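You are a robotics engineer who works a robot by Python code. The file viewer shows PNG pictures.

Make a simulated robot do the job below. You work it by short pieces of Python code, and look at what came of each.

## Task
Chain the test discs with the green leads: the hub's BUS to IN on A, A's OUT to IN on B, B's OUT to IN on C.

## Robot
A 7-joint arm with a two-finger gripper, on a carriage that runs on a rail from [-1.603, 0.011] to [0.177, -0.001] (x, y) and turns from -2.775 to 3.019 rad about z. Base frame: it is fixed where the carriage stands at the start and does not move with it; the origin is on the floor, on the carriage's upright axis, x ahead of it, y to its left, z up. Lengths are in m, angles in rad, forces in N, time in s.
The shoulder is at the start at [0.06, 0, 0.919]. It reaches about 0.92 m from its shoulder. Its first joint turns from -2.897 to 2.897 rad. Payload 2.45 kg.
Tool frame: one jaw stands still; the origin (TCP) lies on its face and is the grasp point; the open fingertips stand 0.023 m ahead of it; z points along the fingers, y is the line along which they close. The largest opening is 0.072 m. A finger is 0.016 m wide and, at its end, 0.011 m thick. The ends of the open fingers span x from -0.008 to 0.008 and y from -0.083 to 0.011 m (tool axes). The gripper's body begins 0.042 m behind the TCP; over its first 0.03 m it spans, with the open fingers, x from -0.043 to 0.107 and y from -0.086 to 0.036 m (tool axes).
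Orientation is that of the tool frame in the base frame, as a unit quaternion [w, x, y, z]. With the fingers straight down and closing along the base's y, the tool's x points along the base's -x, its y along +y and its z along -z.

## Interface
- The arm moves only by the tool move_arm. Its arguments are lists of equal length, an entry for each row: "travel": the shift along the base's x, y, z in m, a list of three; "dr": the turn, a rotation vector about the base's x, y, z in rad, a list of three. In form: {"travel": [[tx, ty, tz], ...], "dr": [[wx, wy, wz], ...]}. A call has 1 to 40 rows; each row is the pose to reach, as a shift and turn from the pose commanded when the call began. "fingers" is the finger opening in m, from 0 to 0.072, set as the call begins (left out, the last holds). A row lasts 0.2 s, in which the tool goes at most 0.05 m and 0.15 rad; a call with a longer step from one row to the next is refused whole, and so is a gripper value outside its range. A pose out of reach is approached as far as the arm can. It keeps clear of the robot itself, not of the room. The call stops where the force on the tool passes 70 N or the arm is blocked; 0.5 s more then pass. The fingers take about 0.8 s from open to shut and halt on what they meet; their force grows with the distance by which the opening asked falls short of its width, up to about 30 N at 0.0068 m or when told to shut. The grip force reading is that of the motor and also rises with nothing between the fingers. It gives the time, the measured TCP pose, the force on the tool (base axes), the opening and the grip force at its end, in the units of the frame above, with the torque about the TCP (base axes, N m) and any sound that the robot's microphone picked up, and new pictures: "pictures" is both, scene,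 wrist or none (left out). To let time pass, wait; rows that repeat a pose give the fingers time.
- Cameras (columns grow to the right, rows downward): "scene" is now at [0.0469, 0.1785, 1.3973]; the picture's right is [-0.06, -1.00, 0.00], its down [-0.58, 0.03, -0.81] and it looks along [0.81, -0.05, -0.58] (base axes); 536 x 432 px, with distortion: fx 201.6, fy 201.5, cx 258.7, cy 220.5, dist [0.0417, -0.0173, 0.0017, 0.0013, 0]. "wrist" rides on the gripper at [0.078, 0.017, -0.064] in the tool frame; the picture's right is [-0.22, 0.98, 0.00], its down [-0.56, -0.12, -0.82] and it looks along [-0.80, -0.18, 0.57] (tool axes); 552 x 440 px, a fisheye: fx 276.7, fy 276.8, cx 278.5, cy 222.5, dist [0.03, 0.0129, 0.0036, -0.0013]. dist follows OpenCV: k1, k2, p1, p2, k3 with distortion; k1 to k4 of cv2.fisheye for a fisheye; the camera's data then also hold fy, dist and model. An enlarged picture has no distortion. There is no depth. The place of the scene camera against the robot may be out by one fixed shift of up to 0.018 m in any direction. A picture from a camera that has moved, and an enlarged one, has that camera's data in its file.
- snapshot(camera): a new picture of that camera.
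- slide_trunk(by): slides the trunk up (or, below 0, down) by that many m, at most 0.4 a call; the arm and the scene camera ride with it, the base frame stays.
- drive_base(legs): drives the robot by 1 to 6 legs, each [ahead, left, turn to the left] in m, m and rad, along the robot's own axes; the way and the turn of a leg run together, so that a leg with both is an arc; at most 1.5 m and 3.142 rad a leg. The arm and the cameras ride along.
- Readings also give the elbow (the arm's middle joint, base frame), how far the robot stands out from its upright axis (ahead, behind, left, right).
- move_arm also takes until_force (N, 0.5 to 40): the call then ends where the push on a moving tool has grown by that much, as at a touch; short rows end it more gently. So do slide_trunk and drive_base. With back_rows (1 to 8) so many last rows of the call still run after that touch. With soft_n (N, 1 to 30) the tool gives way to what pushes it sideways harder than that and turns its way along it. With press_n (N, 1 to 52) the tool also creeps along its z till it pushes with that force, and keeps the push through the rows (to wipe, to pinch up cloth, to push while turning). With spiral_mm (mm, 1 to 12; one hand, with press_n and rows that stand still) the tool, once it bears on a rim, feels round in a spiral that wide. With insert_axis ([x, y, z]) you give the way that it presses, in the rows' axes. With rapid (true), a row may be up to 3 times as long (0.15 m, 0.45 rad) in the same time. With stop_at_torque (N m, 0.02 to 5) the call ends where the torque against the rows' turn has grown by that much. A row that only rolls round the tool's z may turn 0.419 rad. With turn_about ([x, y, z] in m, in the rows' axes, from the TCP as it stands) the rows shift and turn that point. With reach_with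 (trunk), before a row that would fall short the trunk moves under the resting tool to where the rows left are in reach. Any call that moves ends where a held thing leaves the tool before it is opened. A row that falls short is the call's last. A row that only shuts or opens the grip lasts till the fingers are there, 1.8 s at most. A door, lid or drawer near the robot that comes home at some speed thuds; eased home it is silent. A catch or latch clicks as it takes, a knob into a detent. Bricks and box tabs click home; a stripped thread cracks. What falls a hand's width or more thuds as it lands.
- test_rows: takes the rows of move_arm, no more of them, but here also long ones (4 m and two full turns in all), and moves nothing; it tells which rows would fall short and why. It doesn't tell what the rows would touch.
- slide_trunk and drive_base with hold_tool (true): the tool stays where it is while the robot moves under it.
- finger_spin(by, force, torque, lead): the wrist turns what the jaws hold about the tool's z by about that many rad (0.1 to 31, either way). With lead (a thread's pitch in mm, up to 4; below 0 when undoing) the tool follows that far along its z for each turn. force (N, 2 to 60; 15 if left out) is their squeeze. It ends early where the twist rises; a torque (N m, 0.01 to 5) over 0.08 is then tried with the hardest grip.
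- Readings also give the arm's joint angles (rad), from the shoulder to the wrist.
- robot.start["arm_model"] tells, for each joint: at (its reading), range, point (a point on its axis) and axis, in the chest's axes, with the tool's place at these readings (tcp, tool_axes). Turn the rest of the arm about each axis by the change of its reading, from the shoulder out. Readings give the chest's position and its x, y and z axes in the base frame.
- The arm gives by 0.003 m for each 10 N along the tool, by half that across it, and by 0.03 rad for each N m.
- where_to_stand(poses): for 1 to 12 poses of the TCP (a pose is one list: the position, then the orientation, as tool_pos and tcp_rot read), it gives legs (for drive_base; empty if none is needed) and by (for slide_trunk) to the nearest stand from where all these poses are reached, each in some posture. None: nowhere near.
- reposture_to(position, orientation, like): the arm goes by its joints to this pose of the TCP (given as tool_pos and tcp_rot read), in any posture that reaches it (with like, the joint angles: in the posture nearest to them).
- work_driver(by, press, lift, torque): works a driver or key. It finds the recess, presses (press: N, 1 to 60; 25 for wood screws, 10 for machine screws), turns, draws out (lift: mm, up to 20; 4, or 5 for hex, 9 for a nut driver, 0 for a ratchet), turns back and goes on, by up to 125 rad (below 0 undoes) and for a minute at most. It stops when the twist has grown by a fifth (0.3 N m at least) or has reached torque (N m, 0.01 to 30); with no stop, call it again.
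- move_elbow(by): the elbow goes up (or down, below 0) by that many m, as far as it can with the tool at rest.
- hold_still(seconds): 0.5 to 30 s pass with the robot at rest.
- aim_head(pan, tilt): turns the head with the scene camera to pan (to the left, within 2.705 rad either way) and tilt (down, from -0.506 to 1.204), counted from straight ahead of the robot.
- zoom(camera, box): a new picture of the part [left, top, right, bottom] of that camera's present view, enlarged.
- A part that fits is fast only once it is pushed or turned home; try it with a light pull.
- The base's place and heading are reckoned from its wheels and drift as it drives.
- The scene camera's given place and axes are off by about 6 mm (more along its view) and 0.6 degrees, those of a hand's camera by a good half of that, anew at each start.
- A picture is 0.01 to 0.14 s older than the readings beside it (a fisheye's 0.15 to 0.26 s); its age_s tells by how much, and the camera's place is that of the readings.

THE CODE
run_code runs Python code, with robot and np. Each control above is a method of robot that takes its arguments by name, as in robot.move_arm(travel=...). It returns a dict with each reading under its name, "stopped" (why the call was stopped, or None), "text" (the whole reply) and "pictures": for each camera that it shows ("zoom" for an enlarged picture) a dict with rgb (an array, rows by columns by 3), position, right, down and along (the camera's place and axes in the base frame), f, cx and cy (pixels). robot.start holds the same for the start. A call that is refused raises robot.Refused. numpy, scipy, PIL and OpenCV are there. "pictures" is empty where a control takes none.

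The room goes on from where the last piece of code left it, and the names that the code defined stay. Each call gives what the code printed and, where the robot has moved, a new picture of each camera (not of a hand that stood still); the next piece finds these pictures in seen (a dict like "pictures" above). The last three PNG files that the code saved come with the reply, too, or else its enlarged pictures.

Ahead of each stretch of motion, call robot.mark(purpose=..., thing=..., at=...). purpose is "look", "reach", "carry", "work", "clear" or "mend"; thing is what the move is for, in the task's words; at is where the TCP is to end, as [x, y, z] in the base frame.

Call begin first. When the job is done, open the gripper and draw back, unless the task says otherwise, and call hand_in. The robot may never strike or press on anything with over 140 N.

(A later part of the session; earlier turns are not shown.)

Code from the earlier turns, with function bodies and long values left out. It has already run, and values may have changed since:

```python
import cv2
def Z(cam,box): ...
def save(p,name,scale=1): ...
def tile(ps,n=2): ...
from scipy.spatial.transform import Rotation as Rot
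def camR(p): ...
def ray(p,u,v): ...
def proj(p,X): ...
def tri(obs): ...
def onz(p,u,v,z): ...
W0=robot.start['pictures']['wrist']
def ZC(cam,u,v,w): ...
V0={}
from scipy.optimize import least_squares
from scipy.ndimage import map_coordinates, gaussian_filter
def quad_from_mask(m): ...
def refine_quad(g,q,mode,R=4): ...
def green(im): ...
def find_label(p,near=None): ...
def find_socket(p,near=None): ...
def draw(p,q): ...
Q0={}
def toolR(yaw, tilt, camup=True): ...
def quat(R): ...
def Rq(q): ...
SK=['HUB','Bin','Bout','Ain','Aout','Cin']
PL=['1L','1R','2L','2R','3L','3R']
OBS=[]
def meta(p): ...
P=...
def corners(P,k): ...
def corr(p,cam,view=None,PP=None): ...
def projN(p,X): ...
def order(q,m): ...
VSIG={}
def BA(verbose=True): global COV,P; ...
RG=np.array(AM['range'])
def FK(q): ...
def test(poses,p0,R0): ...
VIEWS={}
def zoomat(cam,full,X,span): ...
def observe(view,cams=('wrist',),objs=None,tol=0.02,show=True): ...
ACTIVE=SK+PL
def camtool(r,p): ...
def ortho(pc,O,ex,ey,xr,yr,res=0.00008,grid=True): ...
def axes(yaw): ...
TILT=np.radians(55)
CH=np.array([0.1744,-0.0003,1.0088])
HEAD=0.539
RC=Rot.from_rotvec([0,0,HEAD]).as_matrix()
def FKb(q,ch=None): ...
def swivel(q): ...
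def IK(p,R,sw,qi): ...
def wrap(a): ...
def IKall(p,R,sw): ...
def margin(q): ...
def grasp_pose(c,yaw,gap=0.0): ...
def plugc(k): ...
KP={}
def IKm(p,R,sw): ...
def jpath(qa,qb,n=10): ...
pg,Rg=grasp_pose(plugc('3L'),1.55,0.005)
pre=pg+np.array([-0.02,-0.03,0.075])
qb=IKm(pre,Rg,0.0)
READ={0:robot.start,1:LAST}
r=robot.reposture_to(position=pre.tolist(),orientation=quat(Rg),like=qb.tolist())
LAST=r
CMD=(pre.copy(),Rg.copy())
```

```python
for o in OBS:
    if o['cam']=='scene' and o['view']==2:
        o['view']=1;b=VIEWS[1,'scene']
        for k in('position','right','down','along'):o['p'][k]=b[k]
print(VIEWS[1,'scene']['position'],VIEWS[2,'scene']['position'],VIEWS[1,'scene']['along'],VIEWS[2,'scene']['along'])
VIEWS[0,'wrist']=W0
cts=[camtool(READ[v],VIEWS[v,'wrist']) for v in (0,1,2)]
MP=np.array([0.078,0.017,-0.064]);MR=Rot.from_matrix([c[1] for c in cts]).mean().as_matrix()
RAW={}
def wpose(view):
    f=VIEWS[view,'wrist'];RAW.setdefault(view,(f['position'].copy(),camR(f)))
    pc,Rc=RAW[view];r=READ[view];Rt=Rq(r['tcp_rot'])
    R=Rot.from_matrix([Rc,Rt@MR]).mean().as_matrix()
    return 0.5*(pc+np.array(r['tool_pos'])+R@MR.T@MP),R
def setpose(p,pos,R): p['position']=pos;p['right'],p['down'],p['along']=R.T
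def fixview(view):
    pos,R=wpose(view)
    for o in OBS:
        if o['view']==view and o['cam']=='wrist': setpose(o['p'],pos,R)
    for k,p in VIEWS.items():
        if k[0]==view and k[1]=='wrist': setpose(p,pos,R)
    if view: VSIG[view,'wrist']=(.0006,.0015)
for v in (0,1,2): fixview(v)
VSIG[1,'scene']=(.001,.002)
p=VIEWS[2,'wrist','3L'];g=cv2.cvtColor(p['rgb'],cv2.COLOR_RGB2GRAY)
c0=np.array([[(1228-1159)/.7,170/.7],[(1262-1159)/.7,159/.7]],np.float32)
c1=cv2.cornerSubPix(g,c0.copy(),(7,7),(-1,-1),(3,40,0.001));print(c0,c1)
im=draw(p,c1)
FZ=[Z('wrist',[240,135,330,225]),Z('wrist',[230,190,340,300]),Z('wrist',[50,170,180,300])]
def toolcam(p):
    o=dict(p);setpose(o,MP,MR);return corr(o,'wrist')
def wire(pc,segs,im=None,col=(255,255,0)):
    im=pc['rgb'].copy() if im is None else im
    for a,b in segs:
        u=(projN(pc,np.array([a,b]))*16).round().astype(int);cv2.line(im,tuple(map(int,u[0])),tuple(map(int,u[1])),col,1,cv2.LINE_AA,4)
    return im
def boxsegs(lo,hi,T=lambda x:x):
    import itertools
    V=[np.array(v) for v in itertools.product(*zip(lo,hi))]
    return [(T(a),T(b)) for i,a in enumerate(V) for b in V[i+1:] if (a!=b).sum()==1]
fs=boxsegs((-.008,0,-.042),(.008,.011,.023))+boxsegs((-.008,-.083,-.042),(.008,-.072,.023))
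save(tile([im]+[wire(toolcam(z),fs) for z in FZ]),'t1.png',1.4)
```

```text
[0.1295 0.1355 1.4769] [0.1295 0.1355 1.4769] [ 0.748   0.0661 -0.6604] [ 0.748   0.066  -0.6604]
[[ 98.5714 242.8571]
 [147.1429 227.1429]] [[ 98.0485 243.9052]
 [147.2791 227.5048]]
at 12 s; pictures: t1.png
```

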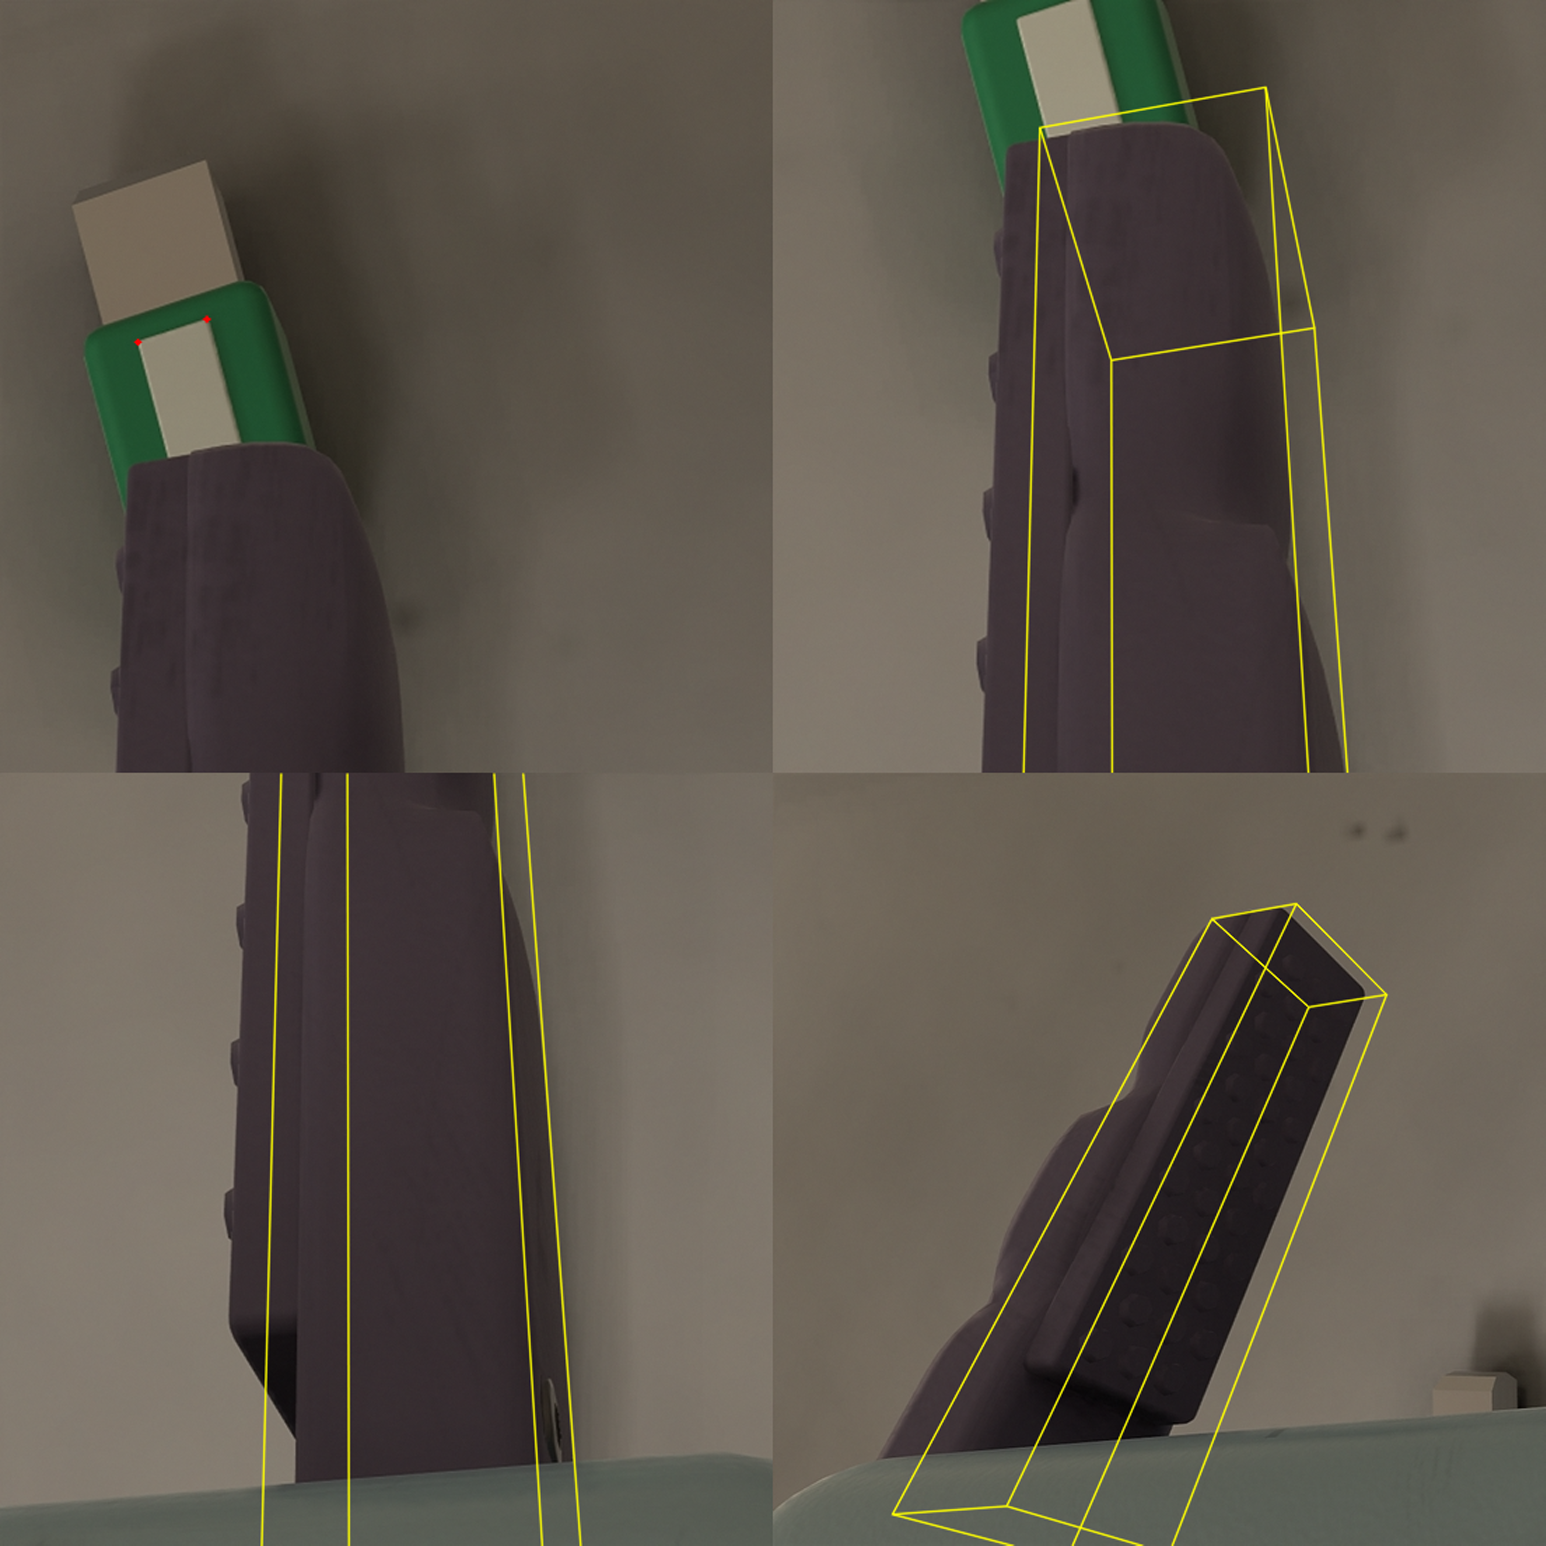

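```python
FOBS=[(meta(FZ[0]),(0.008,0,0.023),((1007-773)/1.4,144/1.4)),(meta(FZ[2]),(0.008,-0.072,0.023),((1284-773)/1.4,(906-773)/1.4)),(meta(FZ[2]),(-0.008,-0.072,0.023),((1368-773)/1.4,(991-773)/1.4))]
for p_,_,_ in FOBS: setpose(p_,MP,MR)
def ex_finger(Q):
    return np.concatenate([(projN(corr(p,'wrist',None,Q),np.array(X))[0]-uv)/(p['f']*0.0005/0.11) for p,X,uv in FOBS])
p3=meta(VIEWS[2,'wrist','3L']);c3=c1.astype(float).copy()
def ex_3L(Q): return ((projN(corr(p3,'wrist',2,Q),corners(Q,'3L'))[:2]-c3)/1.2).ravel()
EXTRA=[ex_finger,ex_3L]
def BA(verbose=True):
    global P,COV
    for o in OBS:
        P.setdefault((o['view'],o['cam']),np.zeros(6))
        o['q']=order(o['q'],projN(corr(o['p'],o['cam'],o['view']),corners(P,o['obj'])))
    keys=list(P);idx=np.cumsum([0]+[len(P[k]) for k in keys])
    un=lambda x:{k:x[idx[i]:idx[i+1]] for i,k in enumerate(keys)}
    def res(x):
        Q=un(x);r=[];cc={};oc={}
        for o in OBS:
            kk=(o['view'],o['cam'])
            if kk not in cc: c=corr(o['p'],o['cam'],o['view'],Q);cc[kk]=(c['position'],camR(c))
            if o['obj'] not in oc: oc[o['obj']]=corners(Q,o['obj'])
            c=(oc[o['obj']]-cc[kk][0])@cc[kk][1];p=o['p']
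            r.append(((c[:,:2]/c[:,2:]*p['f']+[p['cx'],p['cy']]-o['q'])/np.hypot(0.5,0.00006*p['f']/c[0,2])).ravel())
        r.append(Q['wrist']/([.0035]*3+[.006]*3));r.append(Q['scene']/([.011]*3+[.0105]*3))
        for k in keys:
            if isinstance(k,tuple):
                a,b=VSIG.get(k,(.001,.002));r.append(Q[k]/([a]*3+[b]*3))
            elif k in SK: r.append([(Q[k][2]-Q['zs'][0])/.0003,(Q[k][3]-Q['syaw'][0])/.01])
            elif k[0] in '123': r.append([(Q[k][2]-Q['zl'][0])/.0003])
        for a,b in (('Ain','Aout'),('Bin','Bout')):
            d=Q[a]-Q[b];r.append([d[3]/.001,(d[0]*np.cos(Q[a][3])+d[1]*np.sin(Q[a][3]))/.0001])
        for f in EXTRA: r.append(f(Q))
        return np.concatenate(r)
    s=least_squares(res,np.concatenate([P[k] for k in keys]),x_scale=0.001,loss='soft_l1',f_scale=2.5)
    P=un(s.x);sd=un(np.sqrt(np.diag(np.linalg.pinv(s.jac.T@s.jac))));COV=sd
    e=s.fun[:8*len(OBS)].reshape(-1,8)
    print('rms',np.sqrt((e**2).mean()),'worst',[(o['view'],o['cam'],o['obj'],round(float(np.abs(x).max()),1)) for o,x in zip(OBS,e) if np.abs(x).max()>3])
    for k in (keys if verbose is True else verbose or []): print(k,P[k],'+-',sd[k])
BA();print(ex_finger(P),ex_3L(P))
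```

```text
rms 0.6910335339641209 worst []
wrist [ 0.0037  0.0005 -0.0035  0.0047  0.006  -0.0058] +- [0.0007 0.0005 0.0009 0.0018 0.0025 0.0022]
scene [ 0.0094  0.0025  0.0102 -0.0056 -0.0073 -0.0033] +- [0.0019 0.0013 0.0018 0.0022 0.0028 0.0026]
ssize [0.0138 0.01  ] +- [0. 0.]
lsize [0.0151 0.0062] +- [0. 0.]
zs [0.9] +- [0.001]
zl [0.8747] +- [0.001]
syaw [-0.0055] +- [0.0054]
HUB [ 0.9298  0.4937  0.9001 -0.005 ] +- [0.0008 0.0008 0.001  0.0053]
Bin [ 0.9289  0.3288  0.9    -0.0053] +- [0.0008 0.0008 0.001  0.0042]
Bout [ 0.9285  0.2588  0.9001 -0.0053] +- [0.0008 0.0008 0.001  0.0043]
Ain [ 0.9279  0.1288  0.9    -0.0058] +- [0.0011 0.0009 0.001  0.0042]
Aout [ 0.9275  0.0588  0.9    -0.0058] +- [0.0012 0.001  0.001  0.0043]
Cin [ 0.9268 -0.0711  0.9    -0.0058] +- [0.0015 0.0012 0.001  0.0078]
1L [0.604  0.4148 0.8746 1.5027] +- [0.0005 0.0006 0.001  0.0046]
1R [ 0.5611 -0.1627  0.8747 -1.6394] +- [0.0017 0.0011 0.001  0.0056]
2L [0.7161 0.4476 0.8746 1.4545] +- [0.0006 0.0006 0.001  0.006 ]
2R [ 0.6473 -0.1272  0.8748 -1.6843] +- [0.0016 0.001  0.001  0.0061]
3L [0.8217 0.5615 0.8747 1.6865] +- [0.0007 0.0007 0.001  0.0079]
3R [ 0.8899 -0.0133  0.8747 -1.4449] +- [0.0014 0.001  0.001  0.0076]
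(0, 'scene') [-0.0006  0.0001  0.0005 -0.0002 -0.0001 -0.0001] +- [0.001  0.0009 0.0009 0.0019 0.0019 0.0019]
(0, 'wrist') [ 0.0003  0.0018  0.0006 -0.0006  0.0001  0.0005] +- [0.001  0.0008 0.0009 0.0015 0.0015 0.0013]
(1, 'wrist') [ 0.0005 -0.0001 -0.0003  0.0008  0.0004  0.0002] +- [0.0006 0.0005 0.0006 0.0014 0.0014 0.0013]
(1, 'scene') [ 0.0002 -0.     -0.0001 -0.0002 -0.0002 -0.0001] +- [0.0009 0.0009 0.0009 0.0019 0.0019 0.0019]
(2, 'wrist') [ 0.0003  0.0003  0.0001 -0.0008  0.0004 -0.0005] +- [0.0006 0.0006 0.0005 0.0015 0.0015 0.0014]
[-1.7904 -0.2537 -0.224  -0.652   0.7811  0.3028] [-1.0406  0.4441  1.3289  0.0469]
at 12 s; pictures: none, as the robot has not moved
```

```python
from scipy.spatial.transform import Slerp
from scipy.interpolate import PchipInterpolator
def wd(p,R): return np.linalg.norm(p-R[:,2]*0.1816-(CH+RC@np.array([.06,0,0])))
def rows(wps,v=0.03,w=0.11,start=None,ease=True):
    p0,R0=start or CMD;W=[(p0,R0)]+list(wps)
    L=np.array([max(np.linalg.norm(b[0]-a[0])/v,Rot.from_matrix(b[1]@a[1].T).magnitude()/w,1e-3) for a,b in zip(W,W[1:])]);T=np.r_[0,np.cumsum(L)]
    n=int(np.ceil(T[-1]*(1.3 if ease else 1)));s=np.arange(1,n+1)/n
    if ease: s=s-0.35*np.sin(2*np.pi*s)/(2*np.pi)
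    t=np.clip(s*T[-1],0,T[-1]);ps=PchipInterpolator(T,np.array([a[0] for a in W]))(t);Rs=Slerp(T,Rot.from_matrix([a[1] for a in W]))(t).as_matrix()
    return list(zip(ps,Rs))
def short(r):
    print({k:v for k,v in r.items() if k not in('pictures','text','chest axes','stands out','head pan, tilt','robot x, y, heading')})
def run(rs,**kw):
    global CMD,LAST
    p0,R0=CMD
    r=robot.move_arm(travel=[(p-p0).tolist() for p,R in rs],dr=[Rot.from_matrix(R@R0.T).as_rotvec().tolist() for p,R in rs],**kw)
    LAST=r;short(r)
    if r['stopped'] or 'press_n' in kw or 'soft_n' in kw: CMD=(np.array(r['tool_pos']),Rq(r['tcp_rot']));print(r['text'][:400])
    else: CMD=(rs[-1][0].copy(),rs[-1][1].copy());print('err mm',((np.array(r['tool_pos'])-CMD[0])*1e3).round(1),'mrad',(Rot.from_matrix(Rq(r['tcp_rot'])@CMD[1].T).as_rotvec()*1e3).round(1))
    return r
for y in (1.6865,1.65,1.62,1.58): print(y,wd(*grasp_pose(plugc('3L'),y,0.003)))
pg,Rg=grasp_pose(plugc('3L'),1.63,0.003);print(pg)
rs=rows([(pg+[0,-0.003,0.025],Rg),(pg,Rg)],v=0.015)
print(len(rs),test(rs,*CMD)['text'])
robot.mark(purpose='reach',thing='left plug of the first green lead',at=pg.tolist())
r=run(rs,fingers=0.028)
READ[3]=r;observe(3,('wrist',),['3L','HUB']);fixview(3)
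sc=robot.snapshot(camera='scene')['pictures']['scene'];save(zoomat('scene',sc,pg,0.15),'t1.png',1.5)
```

```text
1.6865 0.7265757419336751
1.65 0.7210610422946332
1.62 0.7165943390111825
1.58 0.7107408054888046
[0.8338 0.546  0.8817]
7 every row is in reach
{'stopped': None, 'time_s': 13.3, 'tool_pos': [0.8338, 0.546, 0.8811], 'tcp_rot': [-0.335, 0.608, 0.646, 0.317], 'ft_force': [0.1, 0.3, -0.4], 'torque': [-0.01, -0.01, 0.01], 'opening': 0.0281, 'finger_force': 0.0, 'joint angles': [-0.002, 1.33, -0.012, 0.62, -1.744, -1.147, -1.33], 'elbow': [0.5746, 0.2367, 1.0688], "joints allow a turn about the tool's z of": [4.363, -1.571], 'trunk travel left (down, up)': [-0.492, 0.098], 'chest position': [0.1736, -0.0, 1.0085]}
err mm [-0.  -0.  -0.6] mrad [-0.9 -2.3  0.2]
wrist HUB off mm 2.3 shape 0.027 True
at 13 s; pictures: scene, wrist, obs.png, t1.png
```

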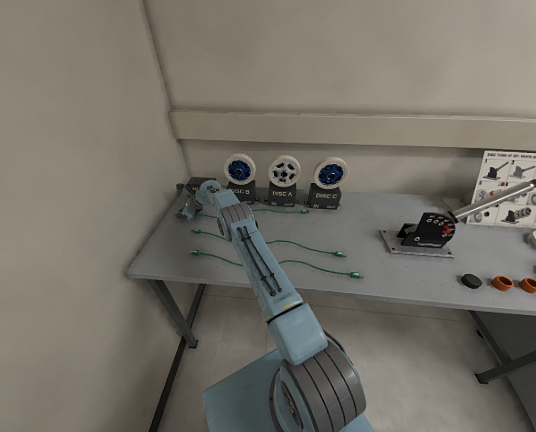

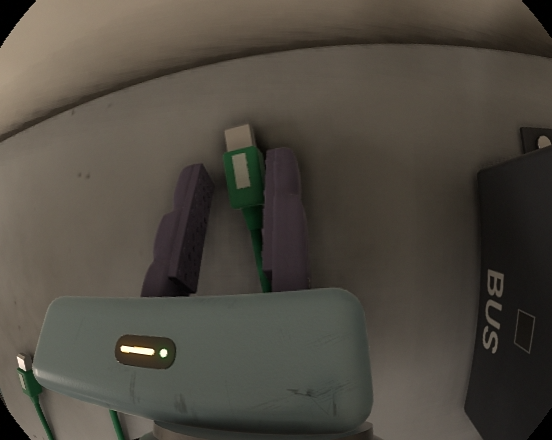

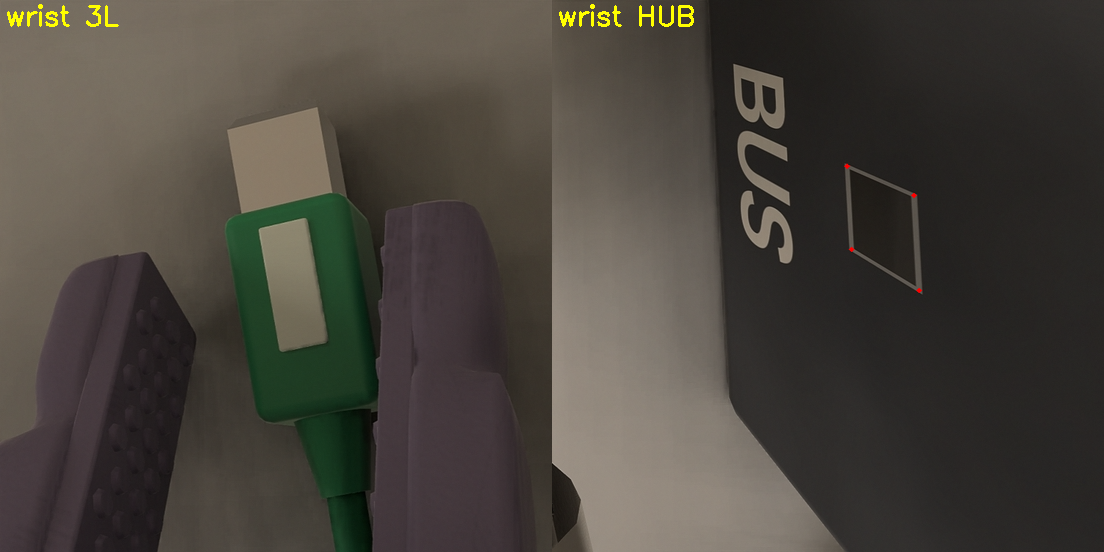

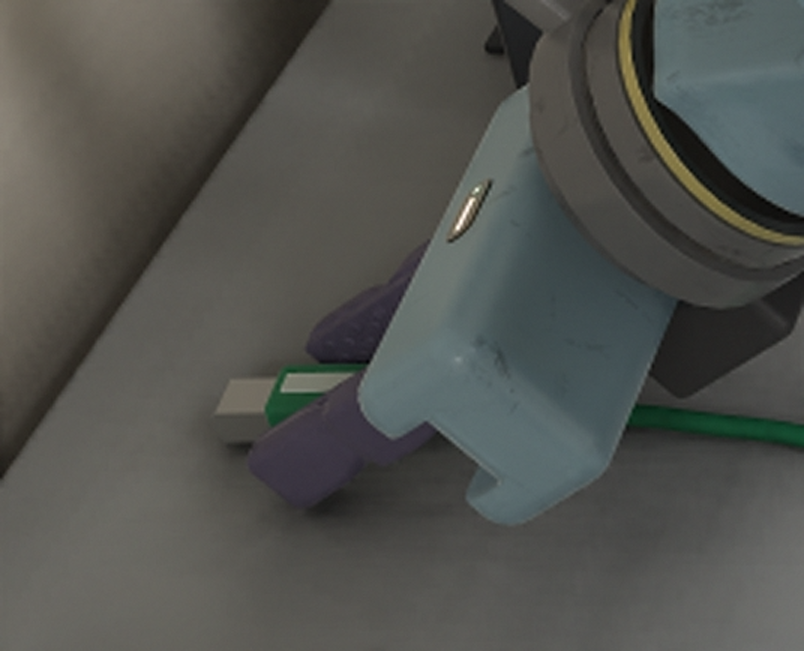

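```python
def find_label(p,near=None):
    im=p['rgb'];f=cv2.GaussianBlur(im,(0,0),0.8).astype(float);G=(f[...,1]>f[...,0]*1.25+3)&(f[...,1]>f[...,2]*1.1)
    G=cv2.morphologyEx(G.astype(np.uint8),cv2.MORPH_CLOSE,np.ones((3,3)))>0
    n,lab,st,cen=cv2.connectedComponentsWithStats((~G).astype(np.uint8),connectivity=4)
    H,W=G.shape; near=np.array([W/2,H/2]) if near is None else near
    best=None
    for i in range(1,n):
        x,y,w,h,a=st[i]
        if x==0 or y==0 or x+w==W or y+h==H or a<150: continue
        if im[lab==i].mean()<55: continue
        d=np.linalg.norm(cen[i]-near)
        if best is None or d<best[0]: best=(d,i)
    if best is None: return None
    q=quad_from_mask(lab==best[1])
    if q is None: return None
    g=gaussian_filter(im.astype(float)@[.3,.59,.11],0.7)
    return refine_quad(g,refine_quad(g,q,'edge',5 if st[best[1]][4]>2500 else 3),'edge',3)
observe(3,('wrist',),['3L','HUB','2L'],show=False);fixview(3);BA(['wrist','zs','zl','HUB','3L','lsize','ssize',(3,'wrist')])
print(plugc('3L')-np.array(LAST['tool_pos']))
r=run([CMD],fingers=0.0)
ACTIVE.remove('3L')
HZ=Z('wrist',[200,115,300,215]);save(HZ,'t1.png',1.6)
```

```text
wrist 3L off mm 1.2 shape 0.009 True
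wrist HUB off mm 2.3 shape 0.026 True
rms 0.6869094064884441 worst []
wrist [ 0.0042  0.0005 -0.0043  0.0043  0.005  -0.0056] +- [0.0007 0.0005 0.0009 0.0017 0.0023 0.0022]
zs [0.8995] +- [0.0009]
zl [0.8741] +- [0.0009]
HUB [ 0.9302  0.494   0.8995 -0.0062] +- [0.0007 0.0007 0.0009 0.0045]
3L [0.8219 0.5621 0.8741 1.6867] +- [0.0006 0.0006 0.0009 0.0051]
lsize [0.0151 0.0062] +- [0. 0.]
ssize [0.0138 0.01  ] +- [0. 0.]
(3, 'wrist') [ 0.0001  0.0003 -0.001  -0.0008  0.0001 -0.0009] +- [0.0005 0.0004 0.0005 0.0014 0.0014 0.0012]
[-0.0115  0.0128 -0.0142]
{'stopped': None, 'time_s': 14.1, 'tool_pos': [0.8342, 0.5447, 0.8793], 'tcp_rot': [-0.335, 0.608, 0.646, 0.317], 'ft_force': [-0.5, -0.2, -1.1], 'mean force': [-0.07, 0.16, -0.26], 'torque': [0.01, 0.04, 0.02], 'opening': 0.0148, 'finger_force': 30.4, 'joint angles': [0.0, 1.326, -0.012, 0.625, -1.744, -1.145, -1.335], 'elbow': [0.5722, 0.2368, 1.0691], "joints allow a turn about the tool's z of": [4.363, -1.571], 'trunk travel left (down, up)': [-0.492, 0.098], 'chest position': [0.1736, -0.0001, 1.0085]}
err mm [ 0.4 -1.3 -2.4] mrad [-0.9 -2.3  0.2]
at 14 s; pictures: scene, wrist, t1.png
```

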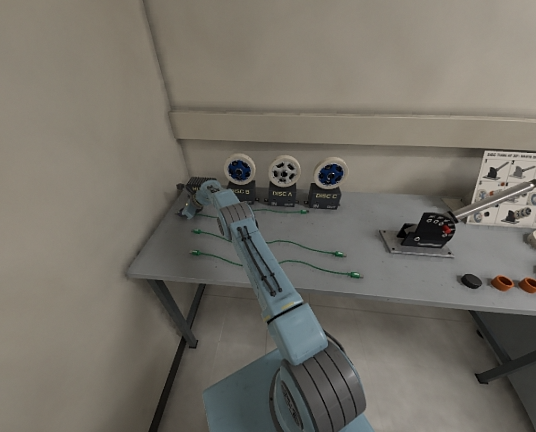

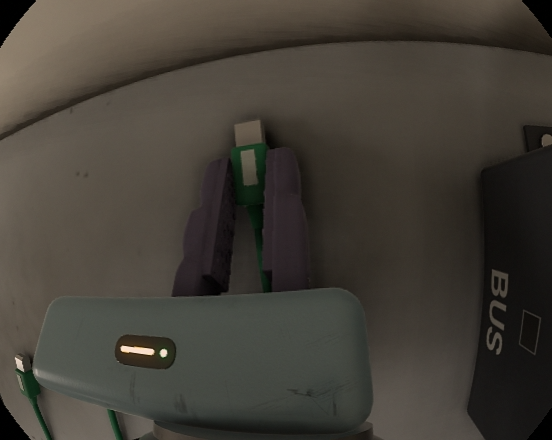

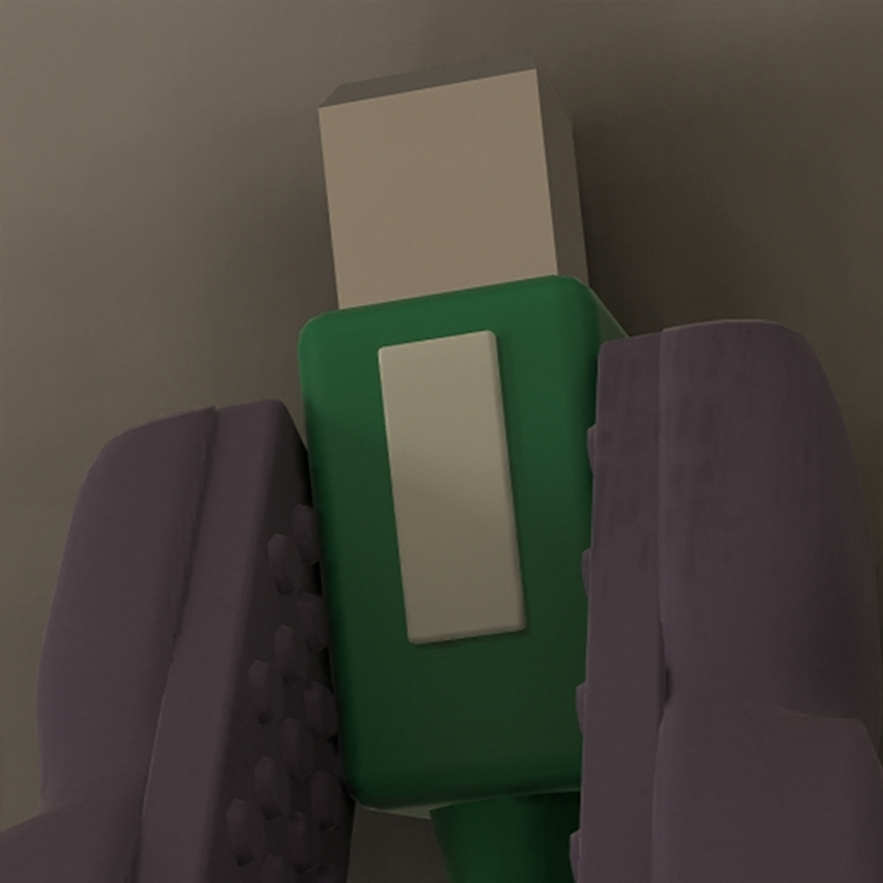

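```python
def edge_pts(pc,a,b,R=4,n=9,lo=0.15,hi=0.85):
    if '_g' not in pc: pc['_g']=gaussian_filter(pc['rgb'].astype(float),(0.7,0.7,0))
    u=projN(pc,np.array([a,b]));t=u[1]-u[0];t/=np.linalg.norm(t);nn=np.array([t[1],-t[0]]);o=np.linspace(-R,R,int(20*R)+1);out=[]
    for s in np.linspace(lo,hi,n):
        c=u[0]+(u[1]-u[0])*s;v=0
        for d in (-2,-1,0,1,2):
            Pp=c+t*d+o[:,None]*nn;v=v+np.array([map_coordinates(pc['_g'][...,ch],[Pp[:,1],Pp[:,0]],order=1) for ch in range(3)])/5
        w=np.linalg.norm(np.gradient(v,axis=1),axis=0)*10;m=w.max();i=w.argmax();w=np.clip(w-0.5*m,0,None)*(np.abs(o-o[i])<2.5)
        if m>2.5: out.append(c+nn*(w@o)/w.sum())
    return np.array(out).reshape(-1,2)
def linedist(pc,a,b,pts):
    u=projN(pc,np.array([a,b]));t=u[1]-u[0];t/=np.linalg.norm(t);return (pts-u[0])@np.array([t[1],-t[0]])
def tongue_edges(g,side=0):
    h,w,l,t=g;E=[((.012,w,-h),(l,w,-h)),((.012,-w,-h),(l,-w,-h)),((l,w,-h),(l,-w,-h))]
    if side: E.append(((.012,side*w,-h-t),(l-.002,side*w,-h-t)))
    return np.array(E)
vs=[(0,c,k,V0[c,k]) for c,k in V0 if k in PL and Q0[c,k] is not None]+[(1,'wrist',k,VIEWS[1,'wrist',k]) for k in ('1L','2L','2R','3L','3R')]+[(3,'wrist','3L',VIEWS[3,'wrist','3L'])]
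TG=np.array([.0041,.0059,.021,.008])
for it in range(2):
    D=[]
    for v,c,k,p in vs:
        o=[o for o in OBS if (o['view'],o['cam'],o['obj'])==(v,c,k)][0]
        pc=corr(o['p'],c,v);pc['rgb']=p['rgb'];A=np.array(axes(P[k][3]));d=A@(pc['position']-P[k][:3]);side=np.sign(d[1]) if abs(d[1])>0.4*d[2] else 0
        sh=(o['q']-projN(pc,corners(P,k))).mean(0);pc['cx']+=sh[0];pc['cy']+=sh[1]
        D.append((pc,A,P[k][:3],side,[edge_pts(pc,*(P[k][:3]+e@A),R=3) for e in tongue_edges(TG,side)]))
    s=least_squares(lambda g:np.concatenate([linedist(pc,*(O+e@A),pt) for pc,A,O,sd,pts in D for e,pt in zip(tongue_edges(g,sd),pts)]),TG,x_scale=.001,loss='soft_l1',f_scale=.4);TG=s.x;print(TG*1e3,np.median(np.abs(s.fun)),len(s.fun))
RPT=toolR(0,TILT).T   # plug axes (columns) in the tool frame, nominal
def plug_edges():
    a,b=P['lsize']/2
    return np.concatenate([[((a,b,0),(a,-b,0)),((a,-b,0),(-a,-b,0)),((-a,-b,0),(-a,b,0)),((-a,b,0),(a,b,0))],tongue_edges(TG)])
def inhand(z=None,tongue=True,name='t1.png',op=None):
    z=z or Z('wrist',[205,110,295,200]);pc=toolcam(z);op=op or LAST['opening']
    x0=np.array([.0172,op/2,-.0068,0,0,0]);sg=np.array([.004,.0006,.002,.02,.1,.02])
    T=lambda x,X:(x[:3]+np.array(X)@Rot.from_rotvec(x[3:]).as_matrix().T)@RPT.T
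    E=plug_edges();E=E if tongue else E[:4]
    m=projN(pc,T(x0,E[:4,0]));q=order(find_label(z,m.mean(0)),m)
    x=least_squares(lambda x:np.r_[((projN(pc,T(x,E[:4,0]))-q)/.7).ravel(),(x-x0)/sg],x0,x_scale=sg).x
    for R_ in (7,3):
        pts=[edge_pts(pc,*T(x,e),R=R_ if i>3 else 2.5) for i,e in enumerate(E)]
        s=least_squares(lambda x:np.concatenate([linedist(pc,*T(x,e),pt)/.7 for e,pt in zip(E,pts)]+[(x-x0)/sg]),x,x_scale=sg,loss='soft_l1');x=s.x
    print('label in hand mm',(x[:3]*1e3).round(2),'roll pitch(down) yaw deg',np.degrees(x[3:]).round(2),'res',np.abs(s.fun[:-6]).mean().round(2),[len(p) for p in pts],'sd',(np.sqrt(np.diag(np.linalg.inv(s.jac.T@s.jac)))*([1e3]*3+[57.3]*3)).round(2))
    if name: save(wire(pc,[T(x,e) for e in E]+boxsegs((.0095,-TG[1],-TG[0]-TG[3]),(TG[2]+.0015,TG[1],-TG[0]),lambda X:T(x,X))),name,1.5)
    return T(x,[TG[2]+.0015,0,-TG[0]-TG[3]/2]),RPT@Rot.from_rotvec(x[3:]).as_matrix()
TIP,RP=inhand();print(TIP)
```

```text
[ 3.4991  5.8912 21.333   8.1114] 0.2860452942419948 505
[ 3.4654  5.8982 21.576   8.1363] 0.3365130778729971 516
label in hand mm [17.16  7.19 -6.4 ] roll pitch(down) yaw deg [-0.07 -0.26 -0.74] res 0.35 [9, 9, 9, 9, 9, 9, 9] sd [0.05 0.06 0.23 0.35 0.25 0.12]
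[ 0.0118 -0.0069  0.0409]
at 14 s; pictures: t1.png
```

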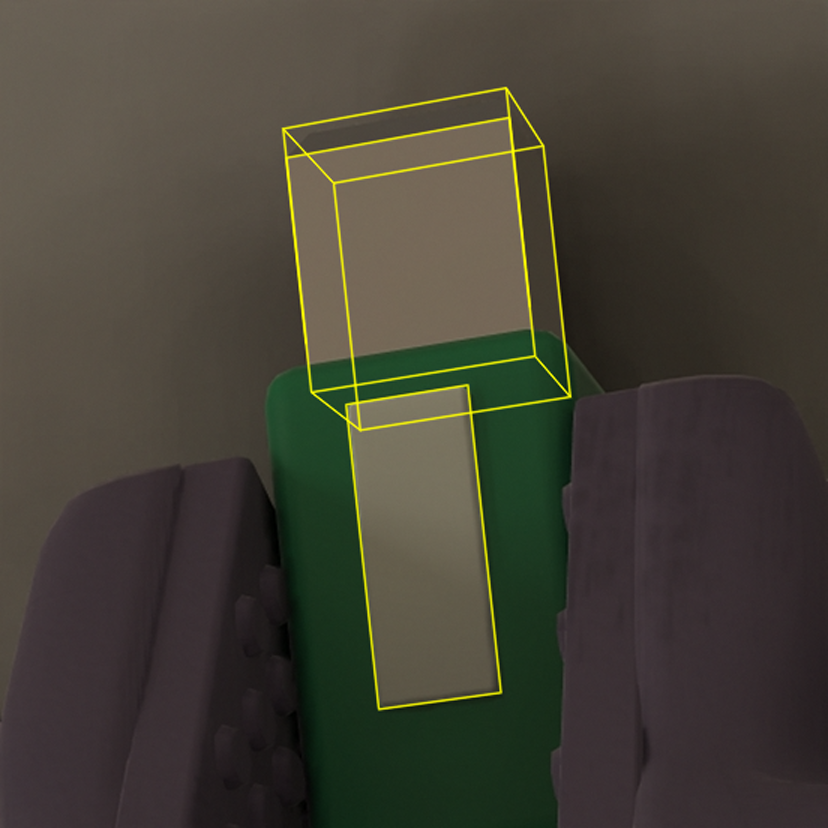

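```python
def ins_pose(k,d,dy=0,dz=0):
    fw,lf,up=axes(P[k][3]);R=np.array([fw,lf,up]).T@RP.T
    return P[k][:3]+fw*d+lf*dy+up*dz-R@TIP,R
p1=np.array([0.53,0.485,0.98]);R1=toolR(1.5,TILT)
rs=rows([(CMD[0]+[-0.008,-0.003,0.03],CMD[1]),(np.array([0.76,0.53,0.96]),toolR(1.6,TILT)),(p1,R1)],v=0.03)
print(len(rs),test(rs,*CMD)['text'])
qa=IKm(p1,R1,0);qb=IKm(*ins_pose('HUB',-0.045,0,0.008),0);print(qa,qb);jpath(qa,qb)
robot.mark(purpose='carry',thing="first green lead to the hub's BUS",at=ins_pose('HUB',0.013)[0].tolist())
r=run(rs)
def scz(X,span,name=None,scale=1.5):
    z=zoomat('scene',VIEWS[1,'scene'],np.array(X,float),span)
    if name: save(z,name,scale)
    return z
scz([0.85,0.08,0.87],0.4,'t1.png',2)
```

```text
16 every row is in reach
[-0.2673  0.5031 -0.0002  2.1161 -0.923  -0.7254 -2.3768] [-0.2298  1.0358 -0.0003  1.1528 -1.5318  0.7149 -1.5229]
0.0 tcp [0.53  0.485 0.98 ] yaw 86 pitch 0 roll -0 wrist [0.519 0.337 1.084] elbow [0.38 0.2  1.35]
0.1 tcp [0.565 0.495 0.966] yaw 79 pitch -4 roll 1 wrist [0.541 0.356 1.08 ] elbow [0.4  0.21 1.33]
0.2 tcp [0.6   0.503 0.953] yaw 72 pitch -8 roll 1 wrist [0.561 0.375 1.076] elbow [0.41 0.22 1.32]
0.3 tcp [0.635 0.508 0.941] yaw 64 pitch -10 roll 1 wrist [0.581 0.392 1.071] elbow [0.42 0.23 1.31]
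0.4 tcp [0.67  0.511 0.932] yaw 56 pitch -12 roll -0 wrist [0.6   0.409 1.065] elbow [0.43 0.24 1.29]
0.5 tcp [0.704 0.512 0.925] yaw 47 pitch -13 roll -1 wrist [0.618 0.425 1.06 ] elbow [0.44 0.25 1.27]
0.6 tcp [0.737 0.511 0.921] yaw 37 pitch -12 roll -2 wrist [0.636 0.439 1.054] elbow [0.46 0.26 1.26]
0.7 tcp [0.768 0.507 0.918] yaw 28 pitch -10 roll -3 wrist [0.653 0.453 1.047] elbow [0.46 0.27 1.24]
0.8 tcp [0.797 0.502 0.918] yaw 19 pitch -8 roll -3 wrist [0.668 0.465 1.04 ] elbow [0.47 0.27 1.22]
0.9 tcp [0.822 0.496 0.919] yaw 10 pitch -4 roll -2 wrist [0.683 0.476 1.034] elbow [0.48 0.28 1.2 ]
1.0 tcp [0.845 0.487 0.922] yaw 0 pitch -0 roll 0 wrist [0.697 0.486 1.026] elbow [0.49 0.29 1.18]
{'stopped': None, 'time_s': 17.8, 'tool_pos': [0.5296, 0.4864, 0.9792], 'tcp_rot': [-0.314, 0.649, 0.605, 0.338], 'ft_force': [-0.9, 0.2, -0.3], 'torque': [0.01, 0.01, 0.03], 'opening': 0.0148, 'finger_force': 29.5, 'joint angles': [-0.185, 0.506, 0.108, 2.114, -0.923, -0.67, -2.431], 'elbow': [0.3964, 0.1839, 1.3464], "joints allow a turn about the tool's z of": [6.283, -2.793], 'trunk travel left (down, up)': [-0.492, 0.098], 'chest position': [0.1737, -0.0, 1.0085]}
err mm [-0.4  1.4 -0.8] mrad [-1.  -1.3 -0.1]
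at 18 s; pictures: scene, wrist, t1.png
```

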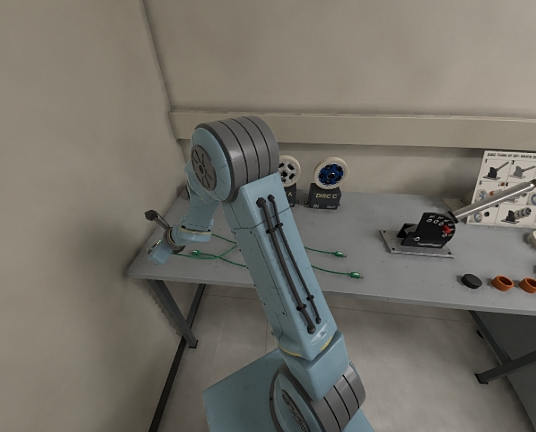

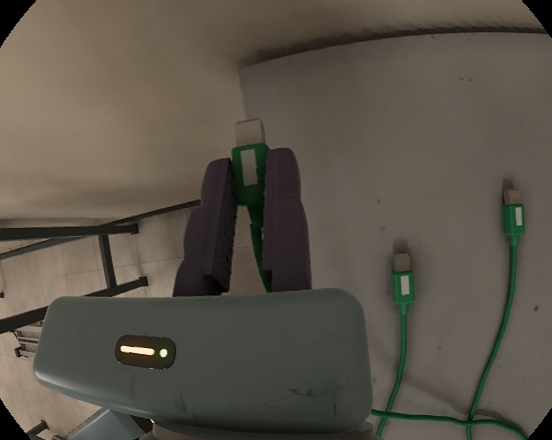

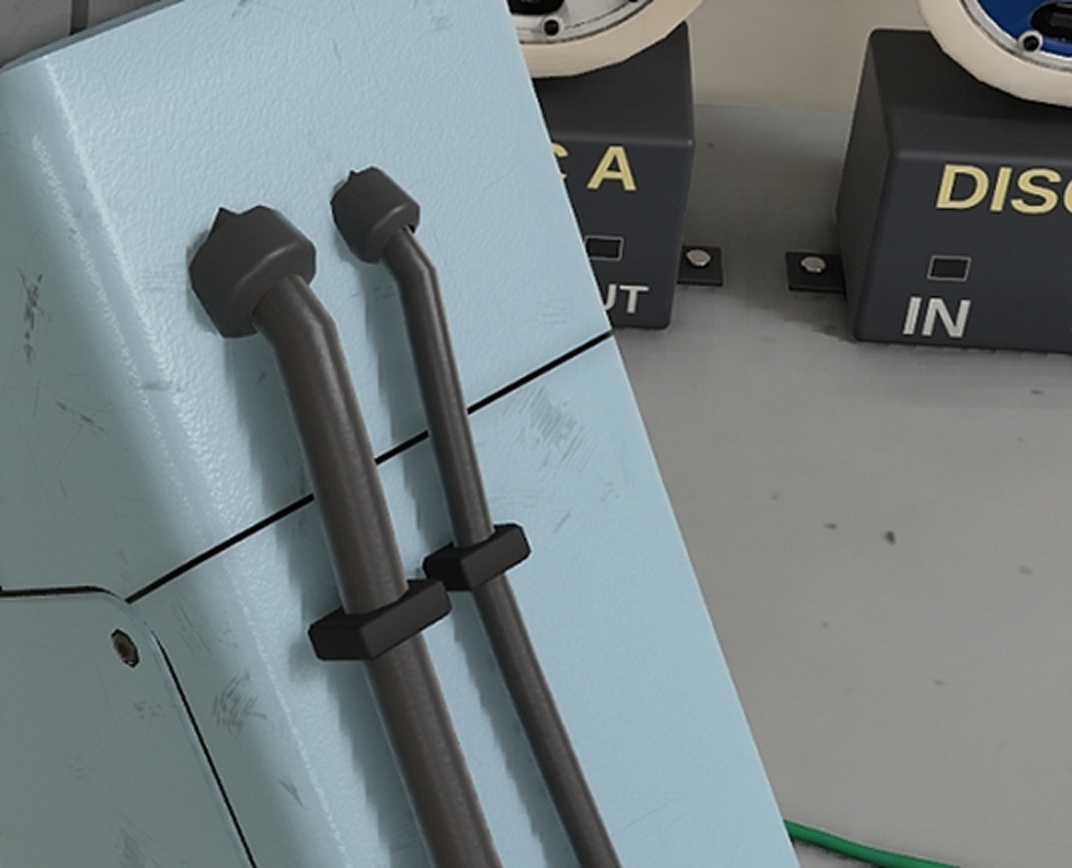

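```python
READ[4]=LAST;observe(4,('wrist',),['1L','2L'],show=False);fixview(4)
def repost(p,R,q):
    global CMD,LAST
    r=robot.reposture_to(position=p.tolist(),orientation=quat(R),like=list(map(float,q)));LAST=r;short(r)
    CMD=(p.copy(),R.copy()) if not r['stopped'] else (np.array(r['tool_pos']),Rq(r['tcp_rot']))
    print('err mm',((np.array(r['tool_pos'])-p)*1e3).round(1),'mrad',(Rot.from_matrix(Rq(r['tcp_rot'])@R.T).as_rotvec()*1e3).round(1))
    return r
pp,RR=ins_pose('HUB',-0.055,0,0.02);qb=IKm(pp,RR,0)
r=repost(pp,RR,qb)
ACTIVE.remove('3R')
READ[5]=r;observe(5,('wrist',),SK);fixview(5)
BA(['wrist','zs','zl','HUB','lsize','ssize',(4,'wrist'),(5,'wrist')])
TIP,RP=inhand(name=None);print(TIP)
scz([0.80,0.15,0.87],0.5,'t1.png',2)
```

```text
wrist 1L off mm 0.4 shape 0.006 True
wrist 2L off mm 0.3 shape 0.010 True
Traceback (most recent call last):
  File "code21", line 10, in <module>
    r=repost(pp,RR,qb)
  File "code21", line 5, in repost
    r=robot.reposture_to(position=p.tolist(),orientation=quat(R),like=list(map(float,q)));LAST=r;short(r)
Refused: it found no way there; nothing moved
at 18 s; pictures: scene, wrist, 157_zoom.png, 158_zoom.png
```

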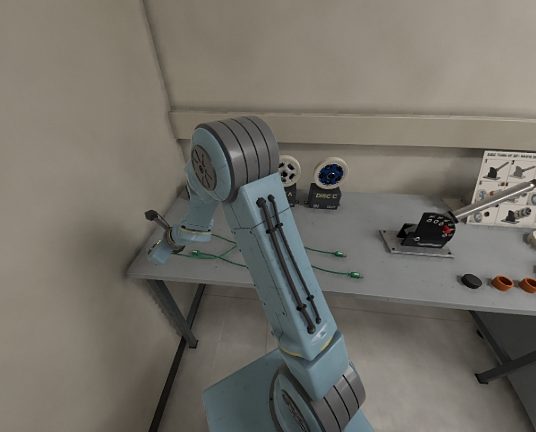

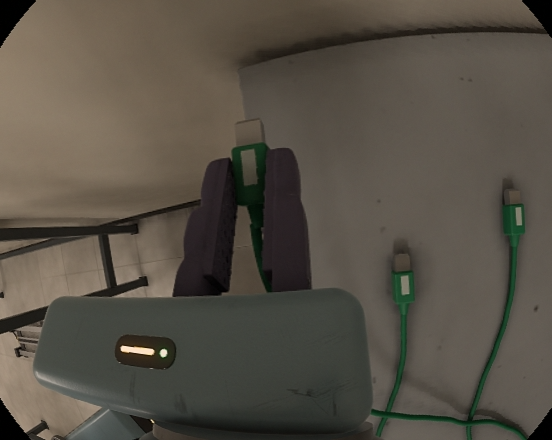

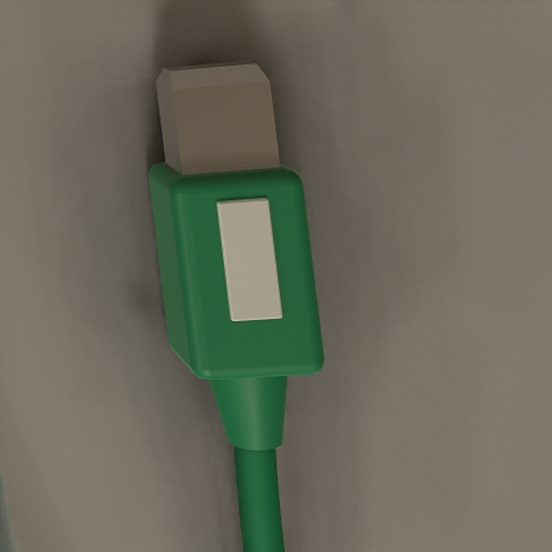

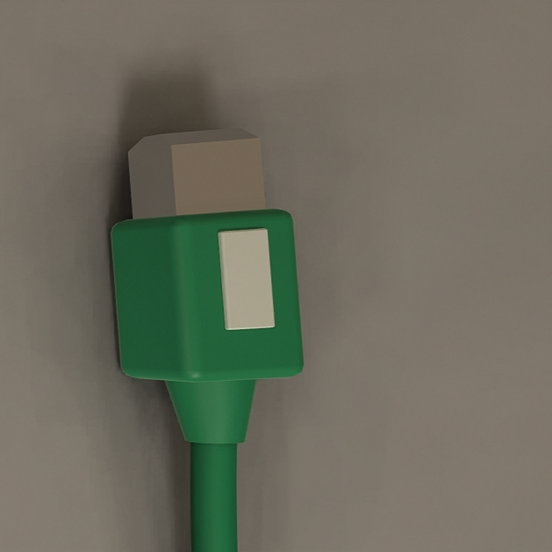

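```python
def jrows(qs,pb,Rb,lift=0.0,v=0.035,w=0.11,start=None):
    # rows along a path in joint space, so that the wrist passes smoothly through straight
    pa,Ra=start or CMD;qs=[np.array(q,float) for q in qs]
    T=np.r_[0,np.cumsum([np.linalg.norm(b-a) for a,b in zip(qs,qs[1:])])];T/=T[-1];f=PchipInterpolator(T,np.array(qs))
    a,A,_=FKb(qs[0]);b,B,_=FKb(qs[-1]);ea=Rot.from_matrix(Ra@A.T).as_rotvec();eb=Rot.from_matrix(Rb@B.T).as_rotvec()
    W=[]
    for s in np.linspace(0,1,61)[1:]:
        p,R,_=FKb(f(s));W.append((p+(pa-a)*(1-s)+(pb-b)*s+[0,0,lift*np.sin(np.pi*s)],Rot.from_rotvec(ea*(1-s)+eb*s).as_matrix()@R))
    return rows(W,v,w,start=(pa,Ra))
def showrows(rs):
    for p,R in rs:
        fw=R@np.array([np.cos(TILT),0,np.sin(TILT)]);print(p.round(3),'yaw %.0f pitch %.0f roll %.0f'%(np.degrees(np.arctan2(fw[1],fw[0])),np.degrees(np.arcsin(fw[2])),np.degrees(np.arcsin(-R[2,1]))))
rs=jrows([LAST['joint angles'],qb],pp,RR);showrows(rs)
print(qb,test(rs+[ins_pose('HUB',-0.01),ins_pose('HUB',0.02)],*CMD)['text'])
```

```text
[0.543 0.489 0.974] yaw 83 pitch -2 roll 1
[0.557 0.492 0.969] yaw 81 pitch -3 roll 1
[0.572 0.495 0.963] yaw 78 pitch -5 roll 2
[0.589 0.499 0.957] yaw 74 pitch -7 roll 2
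[0.608 0.502 0.951] yaw 70 pitch -9 roll 2
[0.629 0.504 0.944] yaw 65 pitch -10 roll 2
[0.652 0.506 0.938] yaw 59 pitch -12 roll 1
[0.675 0.507 0.933] yaw 53 pitch -13 roll 0
[0.699 0.507 0.929] yaw 47 pitch -13 roll -1
[0.722 0.506 0.926] yaw 40 pitch -13 roll -2
[0.743 0.505 0.924] yaw 34 pitch -12 roll -2
[0.762 0.503 0.924] yaw 28 pitch -11 roll -3
[0.778 0.5   0.924] yaw 22 pitch -9 roll -3
[0.793 0.498 0.925] yaw 17 pitch -8 roll -3
[0.804 0.495 0.927] yaw 13 pitch -6 roll -3
[0.814 0.493 0.928] yaw 9 pitch -4 roll -2
[0.822 0.491 0.93 ] yaw 6 pitch -3 roll -1
[0.829 0.489 0.932] yaw 3 pitch -2 roll -1
[0.835 0.487 0.934] yaw 0 pitch -0 roll 0
[-0.2406  0.9998 -0.0003  1.1927 -1.5361  0.724  -1.5154] every row is in reach
at 18 s; pictures: scene, wrist
```

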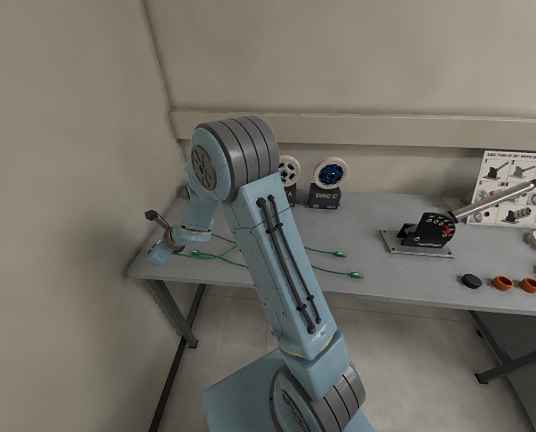

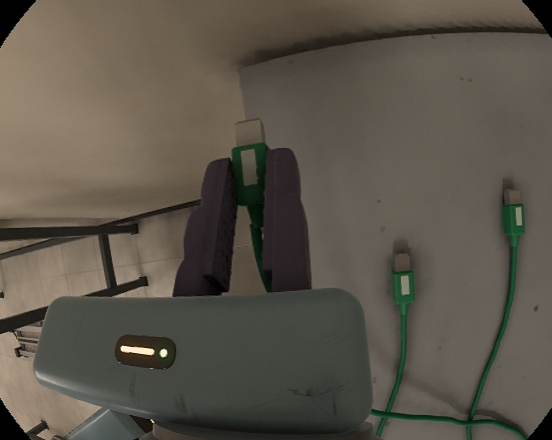

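```python
qa=np.array(LAST['joint angles']);qm=(qa+qb)/2;qm[1]-=0.035
rs=jrows([qa,qm,qb],pp,RR)
t=test(rs+[ins_pose('HUB',-0.01),ins_pose('HUB',0.02)],*CMD)['text'];print(t);assert t.startswith('every')
r=run(rs)
ACTIVE.remove('3R')
READ[5]=r;observe(5,('wrist',),SK);fixview(5)
BA(['wrist','zs','zl','HUB','lsize','ssize',(4,'wrist'),(5,'wrist')])
TIP,RP=inhand(name=None);print(TIP)
scz([0.80,0.15,0.87],0.5,'t1.png',2)
```

```text
every row is in reach
{'stopped': None, 'time_s': 22.0, 'tool_pos': [0.8342, 0.4892, 0.935], 'tcp_rot': [-0.003, 0.887, 0.006, 0.462], 'ft_force': [0.5, 0.2, 0.2], 'torque': [0.01, 0.02, 0.01], 'opening': 0.0148, 'finger_force': 30.1, 'joint angles': [-0.471, 1.047, -0.471, 1.192, -0.944, 0.466, -1.684], 'elbow': [0.4376, 0.3321, 1.1817], "joints allow a turn about the tool's z of": [6.109, -1.396], 'trunk travel left (down, up)': [-0.492, 0.098], 'chest position': [0.1735, -0.0002, 1.0085]}
err mm [-0.8  2.1  1.5] mrad [-1.4 -4.9  6.8]
wrist HUB off mm 2.1 shape 0.006 True
wrist Bin off mm 2.2 shape 0.012 True
rms 0.6796841159367407 worst []
wrist [ 0.0044  0.0005 -0.0047  0.0029  0.0049 -0.0053] +- [0.0004 0.0004 0.0007 0.0016 0.0014 0.0016]
zs [0.9003] +- [0.0008]
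zl [0.8748] +- [0.0007]
HUB [ 0.9304  0.4938  0.9003 -0.0061] +- [0.0005 0.0005 0.0007 0.0037]
lsize [0.0151 0.0062] +- [0. 0.]
ssize [0.0138 0.0099] +- [0. 0.]
(4, 'wrist') [ 0.0004 -0.0003 -0.0002  0.0003  0.0006  0.0004] +- [0.0004 0.0005 0.0004 0.0014 0.0013 0.0012]
(5, 'wrist') [ 0.0002  0.0003  0.0009 -0.0011 -0.0003  0.0001] +- [0.0004 0.0005 0.0005 0.0015 0.0013 0.0012]
label in hand mm [17.12  6.88 -6.24] roll pitch(down) yaw deg [-0.09 -0.42  0.  ] res 0.46 [9, 9, 9, 9, 9, 9, 9] sd [0.05 0.06 0.24 0.37 0.26 0.13]
[ 0.0119 -0.0069  0.0408]
at 22 s; pictures: scene, wrist, obs.png, t1.png
```

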